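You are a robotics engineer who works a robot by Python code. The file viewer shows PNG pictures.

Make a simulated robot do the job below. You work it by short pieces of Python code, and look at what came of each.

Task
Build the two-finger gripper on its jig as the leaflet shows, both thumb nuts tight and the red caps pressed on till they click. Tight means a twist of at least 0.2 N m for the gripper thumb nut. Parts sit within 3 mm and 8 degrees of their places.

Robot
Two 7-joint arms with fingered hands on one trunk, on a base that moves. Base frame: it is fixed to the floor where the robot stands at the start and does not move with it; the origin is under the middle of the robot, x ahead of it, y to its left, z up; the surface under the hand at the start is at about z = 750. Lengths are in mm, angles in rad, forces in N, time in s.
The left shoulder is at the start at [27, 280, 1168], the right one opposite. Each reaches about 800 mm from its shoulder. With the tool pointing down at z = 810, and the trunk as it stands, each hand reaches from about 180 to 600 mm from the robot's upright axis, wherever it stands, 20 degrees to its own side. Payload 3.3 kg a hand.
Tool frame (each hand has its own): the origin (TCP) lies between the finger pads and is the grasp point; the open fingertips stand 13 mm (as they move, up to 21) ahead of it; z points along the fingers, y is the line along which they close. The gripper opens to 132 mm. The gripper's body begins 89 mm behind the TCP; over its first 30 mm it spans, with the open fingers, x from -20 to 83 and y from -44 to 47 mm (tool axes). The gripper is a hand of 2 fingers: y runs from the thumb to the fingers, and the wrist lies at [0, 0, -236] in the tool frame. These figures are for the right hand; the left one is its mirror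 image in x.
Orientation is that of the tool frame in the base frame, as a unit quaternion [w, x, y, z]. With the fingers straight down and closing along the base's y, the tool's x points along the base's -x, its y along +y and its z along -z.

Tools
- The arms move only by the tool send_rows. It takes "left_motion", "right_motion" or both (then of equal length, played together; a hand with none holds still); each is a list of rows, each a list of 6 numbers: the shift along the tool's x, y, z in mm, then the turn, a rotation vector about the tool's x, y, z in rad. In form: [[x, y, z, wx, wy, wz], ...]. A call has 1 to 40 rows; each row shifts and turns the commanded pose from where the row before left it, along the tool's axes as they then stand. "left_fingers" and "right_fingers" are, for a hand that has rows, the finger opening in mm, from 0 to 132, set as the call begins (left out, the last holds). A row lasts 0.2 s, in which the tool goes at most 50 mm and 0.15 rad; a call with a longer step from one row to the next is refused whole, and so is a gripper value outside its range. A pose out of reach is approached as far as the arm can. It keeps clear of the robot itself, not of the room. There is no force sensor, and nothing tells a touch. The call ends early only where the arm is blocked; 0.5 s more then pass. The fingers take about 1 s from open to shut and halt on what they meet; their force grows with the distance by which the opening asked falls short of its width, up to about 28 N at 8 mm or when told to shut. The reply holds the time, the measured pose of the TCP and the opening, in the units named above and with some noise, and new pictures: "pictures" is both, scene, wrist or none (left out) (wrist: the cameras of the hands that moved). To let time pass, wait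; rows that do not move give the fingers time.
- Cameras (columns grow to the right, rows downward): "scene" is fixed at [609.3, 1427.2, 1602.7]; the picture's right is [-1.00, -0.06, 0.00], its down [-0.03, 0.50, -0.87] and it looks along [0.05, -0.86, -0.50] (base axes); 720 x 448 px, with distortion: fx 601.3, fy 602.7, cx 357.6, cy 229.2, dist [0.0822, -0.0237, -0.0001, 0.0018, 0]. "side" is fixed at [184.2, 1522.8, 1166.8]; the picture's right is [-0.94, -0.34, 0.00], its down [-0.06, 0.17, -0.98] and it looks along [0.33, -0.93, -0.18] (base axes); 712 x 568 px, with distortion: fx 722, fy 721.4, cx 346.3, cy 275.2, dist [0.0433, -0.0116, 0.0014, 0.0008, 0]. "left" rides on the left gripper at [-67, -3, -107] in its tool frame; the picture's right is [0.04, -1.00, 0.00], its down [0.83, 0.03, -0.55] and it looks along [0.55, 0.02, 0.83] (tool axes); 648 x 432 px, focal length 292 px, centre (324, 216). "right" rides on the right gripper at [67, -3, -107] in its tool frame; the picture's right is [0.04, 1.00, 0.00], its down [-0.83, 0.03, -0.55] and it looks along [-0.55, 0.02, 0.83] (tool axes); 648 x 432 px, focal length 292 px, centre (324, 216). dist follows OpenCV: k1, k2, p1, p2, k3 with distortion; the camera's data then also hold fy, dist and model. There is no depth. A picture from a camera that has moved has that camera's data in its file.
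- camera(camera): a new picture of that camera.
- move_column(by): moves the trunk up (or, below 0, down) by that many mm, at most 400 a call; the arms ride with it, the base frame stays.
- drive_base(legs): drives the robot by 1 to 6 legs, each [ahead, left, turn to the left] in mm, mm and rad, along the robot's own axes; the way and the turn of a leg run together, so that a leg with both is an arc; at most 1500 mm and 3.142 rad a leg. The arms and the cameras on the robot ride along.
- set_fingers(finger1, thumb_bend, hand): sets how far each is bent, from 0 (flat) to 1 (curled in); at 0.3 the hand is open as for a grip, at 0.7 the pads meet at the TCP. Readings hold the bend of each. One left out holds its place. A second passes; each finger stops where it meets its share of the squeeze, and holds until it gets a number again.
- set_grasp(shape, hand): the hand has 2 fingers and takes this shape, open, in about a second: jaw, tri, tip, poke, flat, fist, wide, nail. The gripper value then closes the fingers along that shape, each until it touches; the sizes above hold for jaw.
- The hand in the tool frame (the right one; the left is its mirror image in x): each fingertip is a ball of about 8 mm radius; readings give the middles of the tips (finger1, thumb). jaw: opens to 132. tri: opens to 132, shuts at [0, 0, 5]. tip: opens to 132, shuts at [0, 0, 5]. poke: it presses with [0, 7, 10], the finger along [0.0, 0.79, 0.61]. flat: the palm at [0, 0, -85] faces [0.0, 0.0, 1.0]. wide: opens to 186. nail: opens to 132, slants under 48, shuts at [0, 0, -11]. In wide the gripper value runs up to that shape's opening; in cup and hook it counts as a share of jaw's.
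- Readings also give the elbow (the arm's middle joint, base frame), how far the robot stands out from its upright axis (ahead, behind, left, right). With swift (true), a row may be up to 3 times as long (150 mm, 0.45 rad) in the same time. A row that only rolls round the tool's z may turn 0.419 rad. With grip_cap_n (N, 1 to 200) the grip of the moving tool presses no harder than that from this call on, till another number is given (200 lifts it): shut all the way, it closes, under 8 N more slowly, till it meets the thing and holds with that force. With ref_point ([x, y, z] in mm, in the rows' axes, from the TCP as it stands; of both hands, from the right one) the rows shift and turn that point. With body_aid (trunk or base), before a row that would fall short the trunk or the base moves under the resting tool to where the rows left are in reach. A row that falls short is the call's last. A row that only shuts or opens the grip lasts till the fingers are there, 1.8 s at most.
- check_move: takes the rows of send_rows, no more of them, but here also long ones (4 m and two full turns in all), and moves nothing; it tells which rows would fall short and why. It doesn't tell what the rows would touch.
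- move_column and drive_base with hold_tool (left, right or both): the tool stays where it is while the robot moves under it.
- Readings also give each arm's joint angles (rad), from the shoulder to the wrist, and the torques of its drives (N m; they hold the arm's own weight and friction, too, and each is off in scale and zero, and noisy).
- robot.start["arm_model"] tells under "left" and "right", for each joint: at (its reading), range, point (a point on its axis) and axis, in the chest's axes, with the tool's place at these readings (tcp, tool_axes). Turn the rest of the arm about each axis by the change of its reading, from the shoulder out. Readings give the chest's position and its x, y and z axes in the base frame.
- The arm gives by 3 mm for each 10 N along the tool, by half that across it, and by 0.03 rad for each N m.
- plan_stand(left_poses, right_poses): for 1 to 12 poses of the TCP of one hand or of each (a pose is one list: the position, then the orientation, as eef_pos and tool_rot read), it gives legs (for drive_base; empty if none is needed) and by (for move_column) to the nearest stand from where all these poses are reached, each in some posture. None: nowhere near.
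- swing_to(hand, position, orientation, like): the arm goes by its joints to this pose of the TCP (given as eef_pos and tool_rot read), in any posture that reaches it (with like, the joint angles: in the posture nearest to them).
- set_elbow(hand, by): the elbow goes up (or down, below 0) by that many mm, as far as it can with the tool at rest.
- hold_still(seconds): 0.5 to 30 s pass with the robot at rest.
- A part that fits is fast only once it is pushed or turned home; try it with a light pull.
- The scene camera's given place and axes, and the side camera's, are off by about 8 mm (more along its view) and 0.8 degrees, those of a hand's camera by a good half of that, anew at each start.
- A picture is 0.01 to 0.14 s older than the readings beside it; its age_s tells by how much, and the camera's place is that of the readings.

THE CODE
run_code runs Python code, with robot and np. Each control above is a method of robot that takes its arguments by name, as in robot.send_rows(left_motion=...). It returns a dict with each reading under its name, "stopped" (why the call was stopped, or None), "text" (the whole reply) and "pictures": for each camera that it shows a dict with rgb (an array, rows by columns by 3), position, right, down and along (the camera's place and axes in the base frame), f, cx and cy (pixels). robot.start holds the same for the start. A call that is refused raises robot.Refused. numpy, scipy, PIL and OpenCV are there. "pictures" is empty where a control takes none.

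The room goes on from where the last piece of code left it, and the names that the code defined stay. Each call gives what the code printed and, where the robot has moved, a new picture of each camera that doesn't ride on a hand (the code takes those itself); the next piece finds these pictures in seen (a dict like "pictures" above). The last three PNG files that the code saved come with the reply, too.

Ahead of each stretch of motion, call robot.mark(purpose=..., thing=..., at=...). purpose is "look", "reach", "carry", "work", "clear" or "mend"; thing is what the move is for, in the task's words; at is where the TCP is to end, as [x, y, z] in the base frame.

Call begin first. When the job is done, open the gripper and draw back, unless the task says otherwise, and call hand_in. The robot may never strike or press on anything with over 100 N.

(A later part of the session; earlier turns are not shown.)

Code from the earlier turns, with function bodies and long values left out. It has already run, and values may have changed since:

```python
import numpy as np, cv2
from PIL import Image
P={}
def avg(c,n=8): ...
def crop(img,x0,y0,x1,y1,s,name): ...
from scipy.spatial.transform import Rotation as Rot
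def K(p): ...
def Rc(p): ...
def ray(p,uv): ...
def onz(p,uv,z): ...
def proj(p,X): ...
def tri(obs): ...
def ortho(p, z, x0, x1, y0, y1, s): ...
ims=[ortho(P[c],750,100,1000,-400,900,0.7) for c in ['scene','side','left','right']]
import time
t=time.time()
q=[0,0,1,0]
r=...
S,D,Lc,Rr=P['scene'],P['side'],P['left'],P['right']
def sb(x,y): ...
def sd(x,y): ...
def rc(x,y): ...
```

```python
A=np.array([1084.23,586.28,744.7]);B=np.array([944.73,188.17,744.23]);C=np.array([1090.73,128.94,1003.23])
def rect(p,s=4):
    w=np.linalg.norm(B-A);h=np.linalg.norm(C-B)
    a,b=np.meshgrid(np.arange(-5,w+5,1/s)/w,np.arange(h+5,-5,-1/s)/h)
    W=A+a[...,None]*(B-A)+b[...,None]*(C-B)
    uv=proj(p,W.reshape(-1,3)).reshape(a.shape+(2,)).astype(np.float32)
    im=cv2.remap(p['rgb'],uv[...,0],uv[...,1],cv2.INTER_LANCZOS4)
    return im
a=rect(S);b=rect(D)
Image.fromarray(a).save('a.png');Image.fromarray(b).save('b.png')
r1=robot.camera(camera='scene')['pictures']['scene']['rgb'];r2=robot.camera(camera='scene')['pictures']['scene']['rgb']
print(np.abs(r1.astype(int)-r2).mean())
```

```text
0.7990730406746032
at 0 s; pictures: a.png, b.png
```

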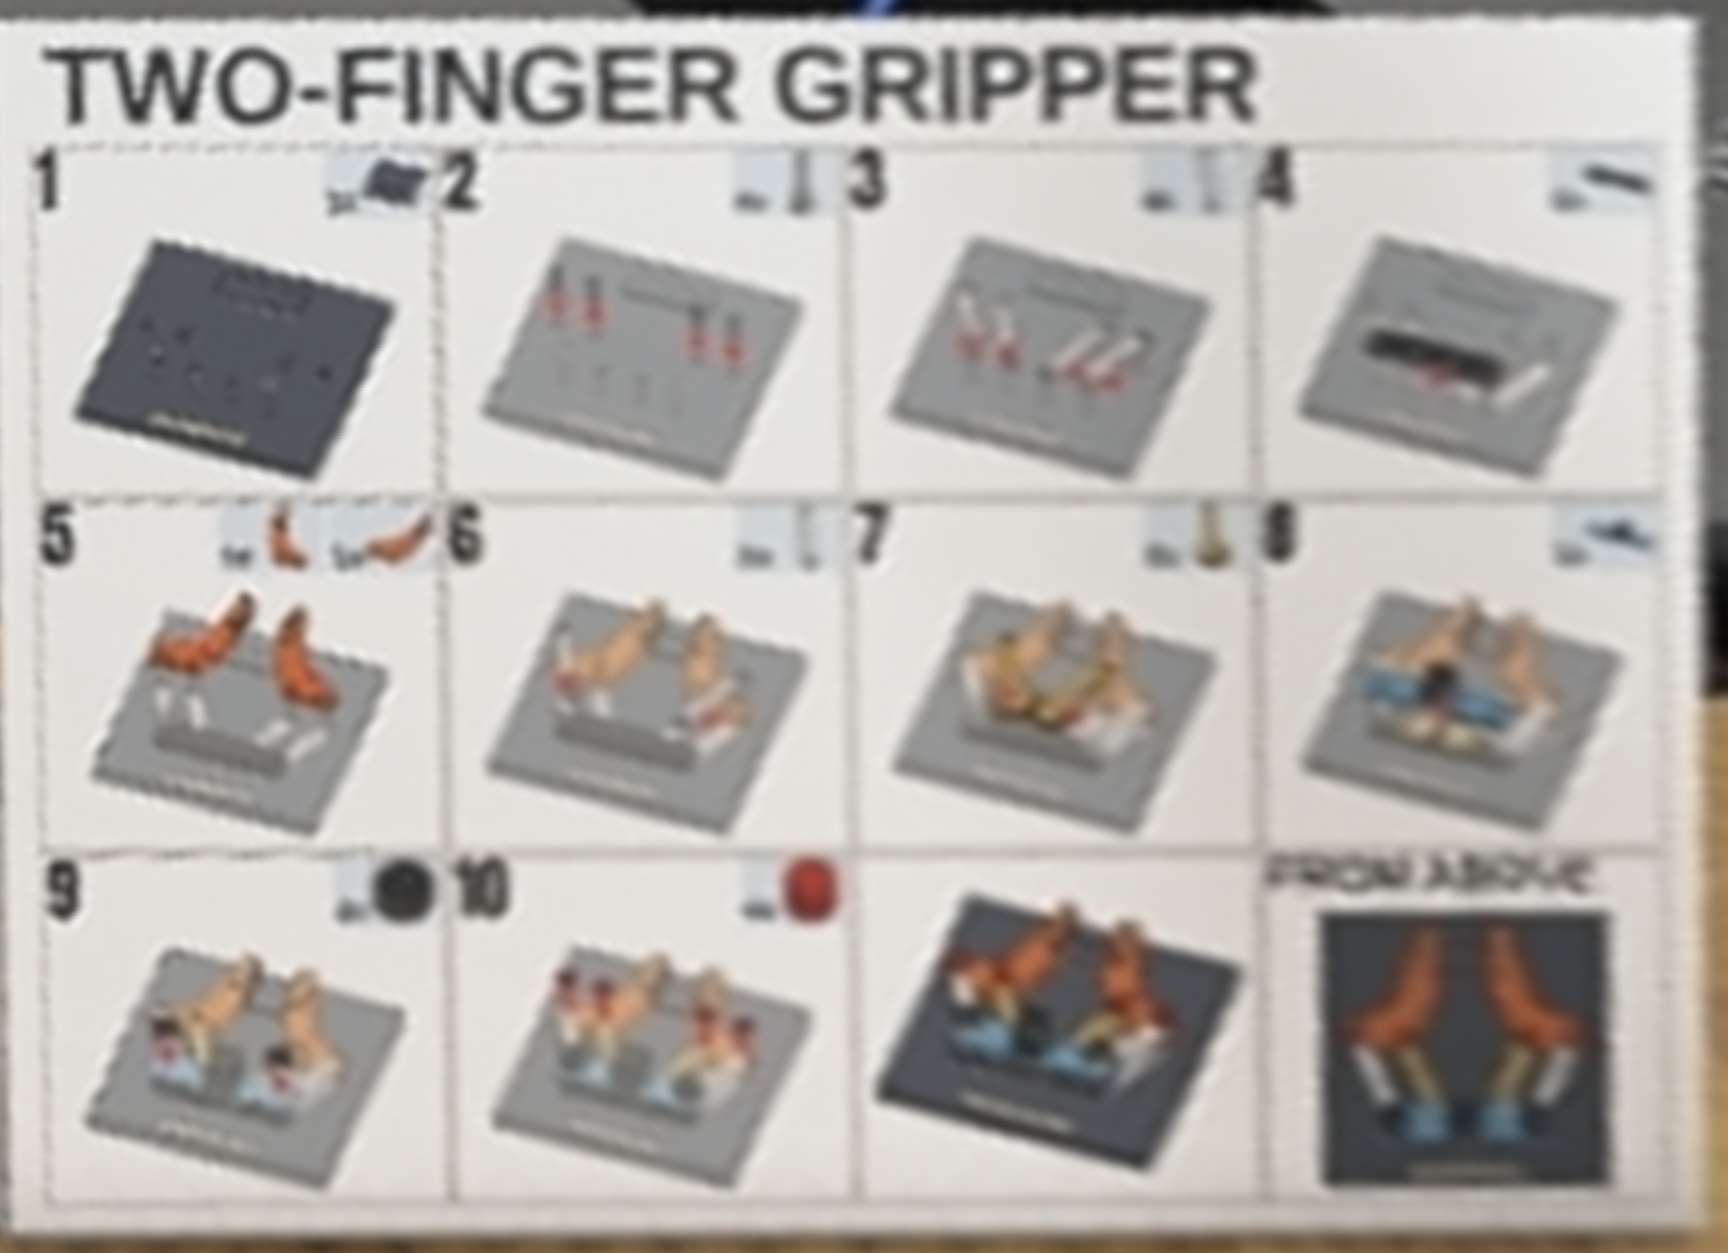

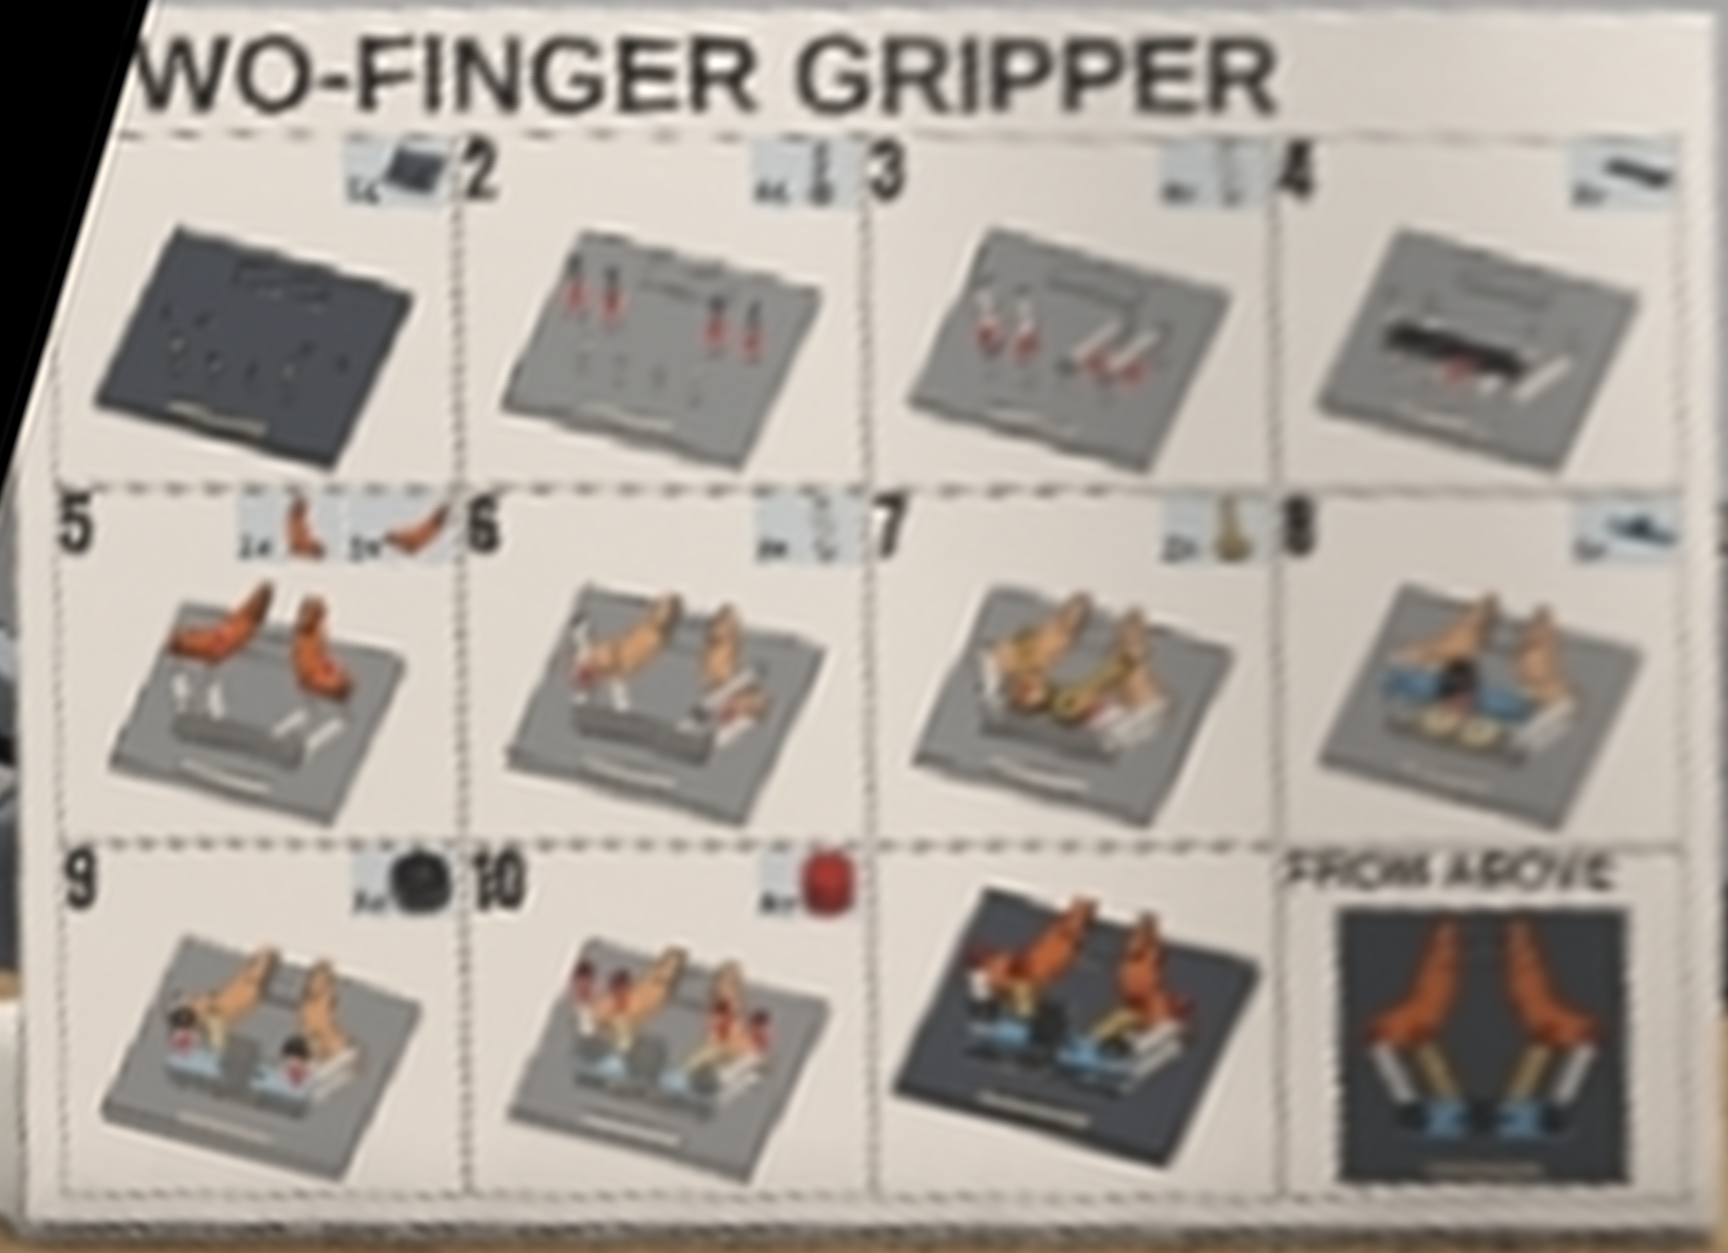

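```python
def lc(x,y): return np.array([310+(x+.5)/3.5-.5,(y+.5)/3.5-.5])
TH=np.radians(-23.0)
U=np.array([np.cos(TH),np.sin(TH)]);V=np.array([-np.sin(TH),np.cos(TH)])
def uv_(X): X=np.array(X)[...,:2]; return np.stack([X@U,X@V],-1)
def xy_(u,v): return u*U+v*V
parts={}
def add(n,p,conv,pts,z):
    W=onz(p,[conv(*q) for q in pts],z); parts[n]=W
    s=''
    if len(W)>1:
        d=W[1]-W[0]; s='len %.1f ang %.1f'%(np.linalg.norm(d),np.degrees(np.arctan2(d[1],d[0])))
    print(n,W[:,:2].round(0).tolist(),'uv',uv_(W.mean(0)).round(0),s)
add('pinA',Rr,rc,[(688,805)],759);add('pinB',Rr,rc,[(505,848)],759);add('pinC',Rr,rc,[(592,279)],759);add('pinD',Rr,rc,[(231,556)],759)
add('L1',Rr,rc,[(775,788),(724,891)],762);add('L2',Rr,rc,[(861,187),(1038,248)],762);add('L3',Rr,rc,[(756,407),(664,555)],762)
add('L4',Rr,rc,[(203,196),(149,378)],762);add('L5',Rr,rc,[(112,585),(163,722)],762);add('L6',Lc,lc,[(580,500),(715,554)],762)
add('G1',Rr,rc,[(909,404),(1033,496)],762);add('G2',Rr,rc,[(369,649),(290,750)],762)
add('bar',Rr,rc,[(632,623),(499,780)],768)
add('F1',Rr,rc,[(893,673),(856,733),(745,575)],768);add('F2',Rr,rc,[(317,416),(337,500),(535,335)],768)
add('cov',Lc,lc,[(661,408),(852,508)],760)
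add('N1',Rr,rc,[(1116,337)],768);add('N2',Rr,rc,[(140,526)],768)
add('C1',Rr,rc,[(640,785)],768);add('C2',Rr,rc,[(563,858)],768);add('C3',Lc,lc,[(779,588)],768);add('C4',Lc,lc,[(836,610)],768)
for n,q in [('H1',(332,922)),('H2',(368,873)),('H3',(458,746)),('H4',(488,704)),('P1',(504,928)),('P2',(535,878)),('P3',(568,829)),('P4',(597,782))]:
    add(n,S,sb,[q],765)
AM=robot.start['arm_model']
def fk(h,q,full=False):
    m=AM[h];T=np.eye(4);pts=[];axs=[]
    for i in range(7):
        a=np.array(m['axis'][i]);a=a/np.linalg.norm(a);p=np.array(m['point'][i])
        pts.append(T[:3,:3]@p+T[:3,3]);axs.append(T[:3,:3]@a)
        R=Rot.from_rotvec(a*(q[i]-m['at'][i])).as_matrix();Ti=np.eye(4);Ti[:3,:3]=R;Ti[:3,3]=p-R@p
        T=T@Ti
    tcp=T[:3,:3]@np.array(m['tcp'])+T[:3,3];R=T[:3,:3]@np.array(m['tool_axes']).T
    return (tcp,R,np.array(pts),np.array(axs)) if full else (tcp,R)
for h in AM:
    q=np.array(AM[h]['at']); q[3]=0.035
    t,R,pts,axs=fk(h,q,True); print(h,np.linalg.norm(pts[5]-pts[1]),np.linalg.norm(pts[3]-pts[1]),np.linalg.norm(pts[5]-pts[3]))
```

```text
pinA [[621.0, -57.0]] uv [594. 190.] 
pinB [[652.0, -149.0]] uv [659. 118.] 
pinC [[380.0, -123.0]] uv [398.  35.] 
pinD [[496.0, -271.0]] uv [563. -56.] 
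L1 [[607.0, -16.0], [674.0, -32.0]] uv [599. 228.] len 69.6 ang -13.1
L2 [[346.0, -30.0], [362.0, 39.0]] uv [324. 143.] len 70.8 ang 76.4
L3 [[423.0, -55.0], [487.0, -85.0]] uv [446. 114.] len 70.1 ang -25.0
L4 [[358.0, -263.0], [422.0, -293.0]] uv [ 468. -104.] len 70.4 ang -25.0
L5 [[511.0, -324.0], [580.0, -313.0]] uv [627. -80.] len 70.7 ang 8.9
L6 [[295.0, -96.0], [267.0, -162.0]] uv [309.  -9.] len 71.0 ang -112.5
G1 [[419.0, 5.0], [454.0, 66.0]] uv [388. 203.] len 69.8 ang 60.1
G2 [[537.0, -213.0], [594.0, -254.0]] uv [612.   6.] len 69.8 ang -35.9
bar [[517.0, -96.0], [603.0, -153.0]] uv [564. 104.] len 103.7 ang -33.3
F1 [[537.0, 25.0], [569.0, 15.0], [492.0, -50.0]] uv [492. 205.] len 34.1 ang -17.0
F2 [[432.0, -228.0], [466.0, -222.0], [399.0, -144.0]] uv [475. -13.] len 34.1 ang 9.4
cov [[332.0, -121.0], [286.0, -215.0]] uv [350. -34.] len 105.4 ang -116.0
N1 [[390.0, 75.0]] uv [330. 222.] 
N2 [[481.0, -305.0]] uv [562. -93.] 
C1 [[603.0, -84.0]] uv [588. 158.] 
C2 [[650.0, -119.0]] uv [645. 144.] 
C3 [[253.0, -191.0]] uv [307. -77.] 
C4 [[241.0, -221.0]] uv [ 308. -109.] 
H1 [[645.0, 470.0]] uv [410. 685.] 
H2 [[631.0, 439.0]] uv [410. 650.] 
H3 [[594.0, 350.0]] uv [410. 555.] 
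H4 [[581.0, 319.0]] uv [410. 520.] 
P1 [[574.0, 470.0]] uv [345. 657.] 
P2 [[561.0, 438.0]] uv [345. 622.] 
P3 [[546.0, 405.0]] uv [345. 586.] 
P4 [[533.0, 372.0]] uv [345. 551.] 
left 502.8898786667664 292.66216017790885 219.25774786766374
right 502.87709178232654 292.6206759612177 219.292544332907
at 0 s; pictures: none, as the robot has not moved
```

```python
def Rz(a): return Rot.from_rotvec([0,0,a]).as_matrix()
RD=np.diag([-1.,1,-1])
def Rdown(yaw): return Rz(yaw)@RD   # yaw 0: tool x = -base x
def ik(h,tp,tR,q0,iters=60):
    lo,hi=np.array(AM[h]['range']).T; q=np.clip(np.array(q0,float),lo,hi)
    for it in range(iters):
        t,R,pts,axs=fk(h,q,True)
        e=np.r_[(tp-t)/300,Rot.from_matrix(tR@R.T).as_rotvec()]
        if np.linalg.norm(e)<1e-4: return q,True
        J=np.vstack([np.cross(axs,t-pts).T/300,axs.T])
        free=np.ones(7,bool)
        for k in range(3):
            Jf=J*free; dq=Jf.T@np.linalg.solve(Jf@Jf.T+1e-4*np.eye(6),e)
            bad=((q<=lo+1e-6)&(dq<0))|((q>=hi-1e-6)&(dq>0))
            if not bad.any(): break
            free&=~bad
        dq*=min(1,0.4/np.abs(dq).max()); q=np.clip(q+dq,lo,hi)
    return q,False
CH0=np.array(robot.start['chest position']);CA0=np.array(robot.start['chest axes']).T
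def chest(x,y,hd,dz): 
    return np.array([x,y,0])+Rz(hd)@np.array([7,-1.4,0])+[0,0,CH0[2]+dz], Rz(hd)@CA0
def reach(h,stand,p,yaw):
    c,Rch=chest(*stand)
    tp=Rch.T@(np.array(p)-c);tR=Rch.T@Rdown(yaw)
    old=AM[h]['range'][6]; AM[h]['range'][6]=[-9,9]
    q,ok=ik(h,tp,tR,AM[h]['at']); AM[h]['range'][6]=old
    t,R,pts,axs=fk(h,q,True)
    return ok,q,Rch@pts[3]+c
for h,deg,v0 in [('right',30,480),('right',45,440),('right',60,390),('left',-30,20),('left',-45,70),('left',-60,130)]:
    st=(*xy_(100,v0),TH+np.radians(deg),-50)
    print(h,deg,np.round(st,2))
    for n in ['pinB','pinC','L5','L4','L2','C4','N1','N2','H1','H4','P1','P4']:
        p=parts[n].mean(0).copy(); p[2]=770 if n[0] not in 'HP' else 800
        ok,q,el=reach(h,st,p,TH)
        print('  ',n,ok,q,el.round(0))
```

```text
right 30 [279.6  402.77   0.12 -50.  ]
   pinB True [ 1.98  1.34 -2.27  1.41 -1.26  0.14  0.59] [ 459. -139. 1133.]
   pinC False [ 2.97  1.15 -2.57  2.51 -1.47  0.65  1.64] [ 418. -125. 1244.]
   L5 True [ 2.06  1.45 -2.56  0.74 -1.23  0.43 -0.14] [ 428. -152. 1119.]
   L4 True [ 1.66  2.13 -1.76  1.43 -1.43 -0.01 -0.17] [ 240. -150. 1106.]
   L2 False [ 2.97  1.25 -2.57  2.51 -1.47  0.69  1.63] [ 414. -138. 1216.]
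   C4 False [ 2.97  1.03 -2.57  2.51 -1.47  0.81  1.65] [ 422. -107. 1272.]
   N1 False [ 1.87  1.53 -2.57  2.51 -1.06 -0.42  1.35] [ 405. -158. 1102.]
   N2 True [ 1.77  1.78 -1.87  1.05 -1.43  0.04 -0.21] [ 338. -166. 1104.]
   H1 True [ 1.79 -0.34 -1.97  1.14 -1.22  0.35  2.03] [ 582.  280. 1157.]
   H4 True [ 1.8   0.19 -1.86  2.08 -1.26  0.05  2.39] [ 625.  132. 1166.]
   P1 True [ 1.81 -0.32 -1.87  1.47 -1.23  0.22  2.32] [ 584.  274. 1163.]
   P4 True [ 1.8  -0.04 -1.82  2.06 -1.26  0.05  2.6 ] [ 615.  199. 1166.]
right 45 [263.97 365.95   0.38 -50.  ]
   pinB True [ 1.68  1.82 -1.8   1.68 -1.42 -0.03  0.64] [ 456. -172. 1108.]
   pinC False [ 2.97  1.13 -2.57  2.51 -1.47  0.79  1.9 ] [ 534. -105. 1248.]
   L5 False [ 2.97  1.   -2.57  2.51 -1.47  0.63  1.93] [ 533.  -84. 1280.]
   L4 False [ 2.97  1.01 -2.57  2.51 -1.47  0.81  1.91] [ 533.  -86. 1277.]
   L2 False [ 2.97  1.25 -2.57  2.51 -1.47  0.79  1.89] [ 534. -121. 1217.]
   C4 False [ 2.97  1.05 -2.57  2.51 -1.47  0.96  1.9 ] [ 534.  -92. 1269.]
   N1 False [ 0.94  1.88 -2.57  2.51  0.08 -0.59  0.47] [ 429. -175. 1144.]
   N2 False [ 2.97  1.   -2.57  2.51 -1.47  0.71  1.92] [ 533.  -84. 1280.]
   H1 True [ 1.78 -0.11 -1.93  1.32 -1.25  0.26  2.22] [ 632.  273. 1158.]
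   H4 True [ 1.79  0.34 -1.86  2.23 -1.29  0.01  2.65] [ 677.  152. 1163.]
   P1 True [ 1.78 -0.14 -1.85  1.58 -1.26  0.18  2.5 ] [ 626.  281. 1161.]
   P4 True [ 1.78  0.08 -1.82  2.15 -1.28  0.02  2.84] [ 657.  225. 1163.]
right 60 [244.44 319.92   0.65 -50.  ]
   pinB False [ 2.97  1.09 -2.57  2.51 -1.47  0.62  2.18] [ 626.  -59. 1259.]
   pinC False [ 2.97  1.15 -2.57  2.51 -1.47  0.9   2.16] [ 628.  -68. 1244.]
   L5 False [ 2.97  0.98 -2.57  2.51 -1.47  0.82  2.17] [ 619.  -41. 1285.]
   L4 False [ 2.97  1.02 -2.57  2.51 -1.47  0.95  2.16] [ 622.  -49. 1274.]
   L2 False [ 2.97 -0.4  -0.5   2.51 -0.33  0.73  5.13] [ 380.  227. 1380.]
   C4 False [ 2.97  1.1  -2.57  2.51 -1.47  1.06  2.15] [ 626.  -61. 1256.]
   N1 False [ 2.97 -0.4  -1.36  2.51 -0.2   0.55  4.35] [ 386.  248. 1371.]
   N2 False [ 2.97  0.99 -2.57  2.51 -1.47  0.88  2.17] [ 620.  -44. 1281.]
   H1 True [ 1.78  0.13 -1.92  1.45 -1.26  0.21  2.38] [ 669.  275. 1158.]
   H4 True [ 1.79  0.49 -1.87  2.33 -1.31 -0.02  2.86] [ 713.  178. 1159.]
   P1 True [ 1.77  0.05 -1.86  1.65 -1.28  0.14  2.64] [ 656.  292. 1158.]
   P4 True [ 1.77  0.22 -1.82  2.21 -1.3   0.01  3.02] [ 684.  251. 1160.]
left -30 [ 99.87 -20.66  -0.93 -50.  ]
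   pinB True [ 1.79  0.68 -2.13  1.43 -1.16  0.21 -1.87] [ 612.   37. 1148.]
   pinC True [ 1.71  0.31 -1.91  2.29 -1.27 -0.12 -0.68] [ 559.  -60. 1138.]
   L5 True [ 1.69 -0.02 -2.23  0.77 -1.14  0.52 -1.74] [ 489. -120. 1126.]
   L4 True [ 1.74  0.01 -1.97  1.48 -1.19  0.16 -1.14] [ 492. -117. 1145.]
   L2 False [ 2.02 -0.09 -2.57  2.51 -0.53 -0.32 -0.48] [ 468. -114. 1212.]
   C4 True [ 1.73 -0.27 -1.87  1.77 -1.22  0.05 -0.59] [ 417. -151. 1143.]
   N1 False [ 1.8   0.69 -2.57  2.51 -0.83 -0.4  -1.1 ] [ 616.   47. 1140.]
   N2 True [ 1.73  0.04 -2.08  1.15 -1.15  0.32 -1.47] [ 502. -111. 1141.]
   H1 False [ 2.97  0.95 -2.57  2.51 -1.47  0.73 -1.48] [ 555.  218. 1291.]
   H4 False [ 2.97  1.07 -2.57  2.51 -1.47  0.67 -1.49] [ 567.  235. 1263.]
   P1 False [ 2.97  0.97 -2.57  2.51 -1.47  0.8  -1.49] [ 557.  221. 1287.]
   P4 False [ 2.97  1.05 -2.57  2.51 -1.47  0.76 -1.49] [ 565.  231. 1269.]
left -45 [119.4   25.36  -1.19 -50.  ]
   pinB True [ 1.83  1.03 -2.1   1.72 -1.22  0.07 -1.68] [ 670.   40. 1142.]
   pinC True [ 1.7   0.39 -1.91  2.39 -1.3  -0.16 -0.39] [ 571. -118. 1134.]
   L5 True [ 1.74  0.34 -2.11  1.16 -1.16  0.31 -1.51] [ 562. -124. 1141.]
   L4 True [ 1.73  0.21 -1.95  1.63 -1.21  0.1  -0.94] [ 527. -146. 1144.]
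   L2 False [ 2.04 -0.33 -2.57  2.51 -0.43 -0.34 -0.04] [ 382. -169. 1209.]
   C4 True [ 1.71 -0.15 -1.87  1.78 -1.24  0.04 -0.44] [ 427. -180. 1139.]
   N1 False [ 1.6   0.28 -2.57  2.51 -0.81 -0.58 -0.43] [ 553. -131. 1094.]
   N2 True [ 1.74  0.32 -2.04  1.4  -1.18  0.2  -1.27] [ 555. -128. 1144.]
   H1 False [ 2.97  0.95 -2.57  2.51 -1.47  0.92 -1.24] [ 621.  138. 1291.]
   H4 False [ 2.97  1.06 -2.57  2.51 -1.47  0.83 -1.24] [ 636.  150. 1265.]
   P1 False [ 2.97  0.98 -2.57  2.51 -1.47  0.96 -1.25] [ 626.  142. 1283.]
   P4 False [ 2.97  1.06 -2.57  2.51 -1.47  0.91 -1.24] [ 635.  150. 1266.]
left -60 [142.85  80.59  -1.45 -50.  ]
   pinB True [ 1.89  1.34 -2.1   1.91 -1.31 -0.02 -1.54] [ 709.   35. 1129.]
   pinC True [ 1.69  0.49 -1.92  2.45 -1.31 -0.19 -0.17] [ 568. -161. 1131.]
   L5 True [ 1.76  0.63 -2.08  1.36 -1.19  0.21 -1.36] [ 604. -136. 1143.]
   L4 True [ 1.73  0.41 -1.96  1.71 -1.22  0.07 -0.8 ] [ 547. -171. 1143.]
   L2 False [ 2.06 -0.4  -2.54  2.51 -0.41 -0.35  0.28] [ 325. -167. 1212.]
   C4 True [ 1.7  -0.   -1.87  1.76 -1.26  0.04 -0.34] [ 431. -200. 1137.]
   N1 False [ 1.61 -0.4  -2.57  2.51 -0.78 -0.57  0.48] [ 327. -184. 1096.]
   N2 True [ 1.75  0.57 -2.03  1.54 -1.2   0.14 -1.12] [ 588. -148. 1144.]
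   H1 False [ 2.97  0.99 -2.57  2.51 -1.47  1.05 -0.99] [ 663.   63. 1282.]
   H4 False [ 2.97  1.09 -2.57  2.51 -1.47  0.94 -0.98] [ 678.   69. 1259.]
   P1 False [ 2.97  1.04 -2.57  2.51 -1.47  1.08 -0.99] [ 670.   66. 1271.]
   P4 False [ 2.97  1.1  -2.57  2.51 -1.47  1.01 -0.99] [ 680.   70. 1255.]
at 0 s; pictures: none, as the robot has not moved
```

```python
import pickle
from scipy.optimize import least_squares
from scipy.ndimage import map_coordinates
def q2R(q): return Rot.from_quat([q[1],q[2],q[3],q[0]]).as_matrix()
def R2q(R): q=Rot.from_matrix(R).as_quat(); return [q[3],q[0],q[1],q[2]]
def yaw_of(R): return np.arctan2(-R[0,1],R[1,1])
class St: pass
G=St(); G.p=np.array(robot.start['right_eef_pos']); G.R=Rdown(0.); G.yaw=0.; G.last=robot.start; G.views=[]; G.log=[]
def mkrows(poses,p0=None,R0=None):
    p=G.p if p0 is None else p0; R=G.R if R0 is None else R0; rows=[]
    for pn,Rn in poses:
        rows.append(np.r_[R.T@(pn-p),Rot.from_matrix(R.T@Rn).as_rotvec()].tolist()); p,R=pn,Rn
    return rows
def path(wps,v=40,w=0.14,blend=25,nmin=1):
    # wps: list of (x,y,z,yaw); rounded corners, eased ends; tool vertical
    W=np.array([np.r_[G.p,G.yaw]]+[np.array(a,float) for a in wps]); sc=np.array([1,1,1,v/w])
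    W=W*sc; pts=[W[0]]
    for i in range(1,len(W)-1):
        a,b,c=W[i-1],W[i],W[i+1]; la,lc_=np.linalg.norm(b-a),np.linalg.norm(c-b)
        s=b+(a-b)*min(blend/la,.5); e=b+(c-b)*min(blend/lc_,.5)
        for t in np.linspace(0,1,9): pts.append((1-t)**2*s+2*t*(1-t)*b+t*t*e)
    pts.append(W[-1]); pts=np.array(pts); d=np.diff(pts,axis=0)
    seg=np.maximum(np.linalg.norm(d[:,:3],axis=1),np.abs(d[:,3]))+1e-9; s=np.r_[0,np.cumsum(seg)]
    n=max(nmin,int(np.ceil(s[-1]/v)))
    while True:
        k=np.arange(n); wgt=np.minimum(1,np.minimum((k+1)/2.5,(n-k)/3.))
        if s[-1]*wgt.max()/wgt.sum()<=v*1.001: break
        n+=1
    ss=np.cumsum(wgt)/wgt.sum()*s[-1]
    return np.array([np.interp(ss,s,pts[:,j]) for j in range(4)]).T/sc
G.tilt=np.eye(3)
def play(Q,fingers=None,cap=None,quiet=False,**kw):
    poses=[(np.array(q[:3]),G.tilt@Rdown(q[3])) for q in Q]
    rows=mkrows(poses)
    for i in range(0,len(rows),40):
        a=dict(right_motion=rows[i:i+40],**kw)
        if fingers is not None and i==0: a['right_fingers']=fingers
        if cap is not None and i==0: a['grip_cap_n']=cap
        r=robot.send_rows(**a); G.last=r
        j=min(len(rows),i+40)-1
        G.p,G.R=poses[j]; G.yaw=Q[j][3]
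        G.log.append((G.p.copy(),G.R.copy(),{k:v for k,v in r.items() if k!='pictures'}))
        if r['stopped']: print('STOPPED',r['stopped']); print(r['text']); break
    if not quiet: show()
    return r
def show():
    r=G.last; R=q2R(r['right_tool_rot'])
    print('t %.1f cmd'%r['time_s'],G.p,'yaw %.1f'%np.degrees(G.yaw),'err',np.array(r['right_eef_pos'])-G.p,'rot(mrad)',(1000*Rot.from_matrix(R@G.R.T).as_rotvec()).round(0),'open',r['right_opening'],'tips',r['right_fingertips'],'\n   q',np.array(r['right_joint angles']),'tq',r['right_joint torques'])
def go(*wps,fingers=None,cap=None,**kw): return play(path(list(wps),**kw),fingers,cap)
def chk(*wps,**kw):
    Q=path(list(wps),**kw); rows=mkrows([(q[:3],Rdown(q[3])) for q in Q])
    print(len(rows),robot.check_move(right_motion=rows[:40])['text'])
def snap(tag='',n=3,cam='right'):
    p=avg(cam,n); r=G.last
    p.update(tag=tag,cp=G.p.copy(),cR=G.R.copy(),mp=np.array(r['right_eef_pos']),mR=q2R(r['right_tool_rot']),tips=np.array(r['right_fingertips']),opening=r['right_opening'],base=r['robot x, y, heading'],id=len(G.views))
    G.views.append(p); return p
def save(p,name='a.png',s=2):
    Image.fromarray(cv2.resize(p['rgb'] if isinstance(p,dict) else p,None,fx=s,fy=s,interpolation=cv2.INTER_CUBIC)).save(name)
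v0=snap('start')
chk((382,-130,960,0.7),(380,-123,880,1.5),(380,-123,830,2.0),(380,-123,795,2.0))
```

```text
17 every row is in reach
right fingertips at the last pose, as now bent (base frame): [[311.0, -154.0, 790.0], [446.0, -93.0, 790.0]]
at 0 s; pictures: scene, side
```

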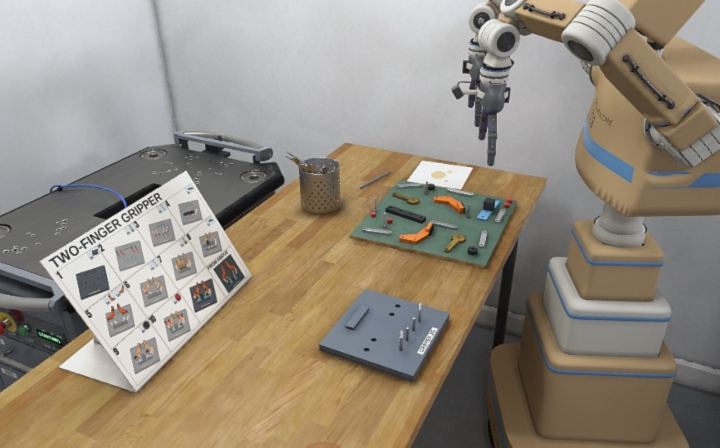

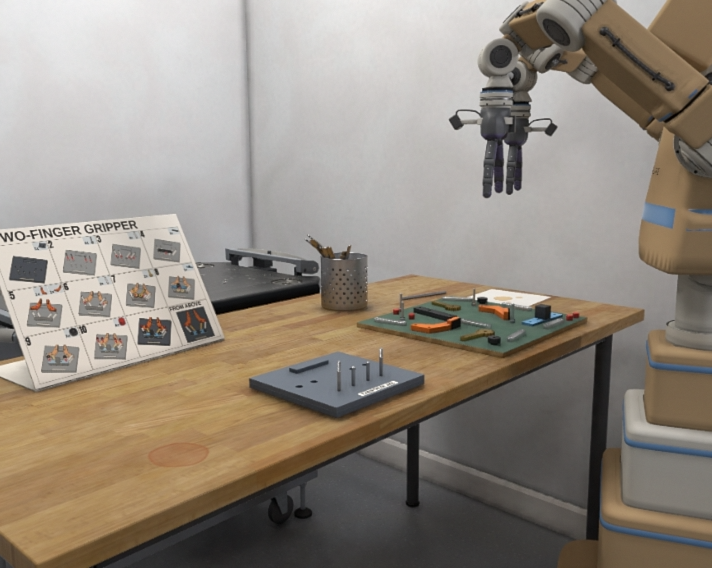

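```python
robot.mark(purpose='reach',thing='pin',at=[380,-123,797])
go((382,-132,965,0.6),fingers=100); v1=snap('in1'); save(v1,'a.png')
go((380,-125,885,1.3),fingers=60); v2=snap('in2'); save(v2,'b.png')
go((380,-123,835,2.0),fingers=24); v3=snap('in3'); save(v3,'c.png')
for v in G.views: print(v['cR'].T@(v['position']-v['cp']), v['mR'].T@(v['position']-v['mp']), (v['cR'].T@Rc(v)).round(4).tolist())
```

```text
t 2.6 cmd [ 382. -132.  965.] yaw 34.4 err [-1.2 -1.5 -1.8] rot(mrad) [-6.  5. -1.] open 98.6 tips [[0.6, 58.1, 4.5], [0.1, -59.3, 4.7]] 
   q [ 2.22  0.18 -2.03  1.77 -1.12  0.52  0.96] tq [17.1, 0.21, 4.48, -2.06, 0.01, 0.07, 0.09]
t 4.5 cmd [ 380. -125.  885.] yaw 74.5 err [-1.4  1.5 -0.1] rot(mrad) [-1.  2.  3.] open 59.9 tips [[-0.4, 37.5, 5.3], [-0.3, -39.4, 4.0]] 
   q [ 2.08  0.12 -2.17  1.78 -0.96  0.35  0.33] tq [18.21, -0.14, 3.48, -2.0, 0.08, -0.18, 0.01]
t 6.2 cmd [ 380. -123.  835.] yaw 114.6 err [-1.1 -0.8 -0.2] rot(mrad) [-7. -3.  3.] open 21.9 tips [[0.0, 20.0, 4.1], [0.8, -20.5, 5.0]] 
   q [ 1.96  0.09 -2.21  1.74 -0.92  0.24 -0.38] tq [17.51, -0.55, 3.66, -1.33, 0.14, 0.02, 0.03]
[  65.6   -3.3 -105.9] [  65.81   -3.3  -105.77] [[0.0423, -0.8328, -0.552], [0.9991, 0.0347, 0.0241], [-0.001, -0.5526, 0.8335]]
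[  68.79   -2.61 -107.6 ] [  67.71   -2.33 -108.93] [[0.0387, -0.8357, -0.5479], [0.9993, 0.0339, 0.0189], [0.0028, -0.5482, 0.8363]]
[  66.26   -1.69 -107.9 ] [  67.51   -3.13 -107.9 ] [[0.0432, -0.8341, -0.55], [0.999, 0.0351, 0.0255], [-0.002, -0.5505, 0.8348]]
[  66.99   -2.67 -108.6 ] [  67.51   -3.8  -108.32] [[0.0428, -0.8346, -0.549], [0.9991, 0.0364, 0.0227], [0.001, -0.5495, 0.8355]]
at 6 s; pictures: scene, side, a.png, b.png, c.png
```

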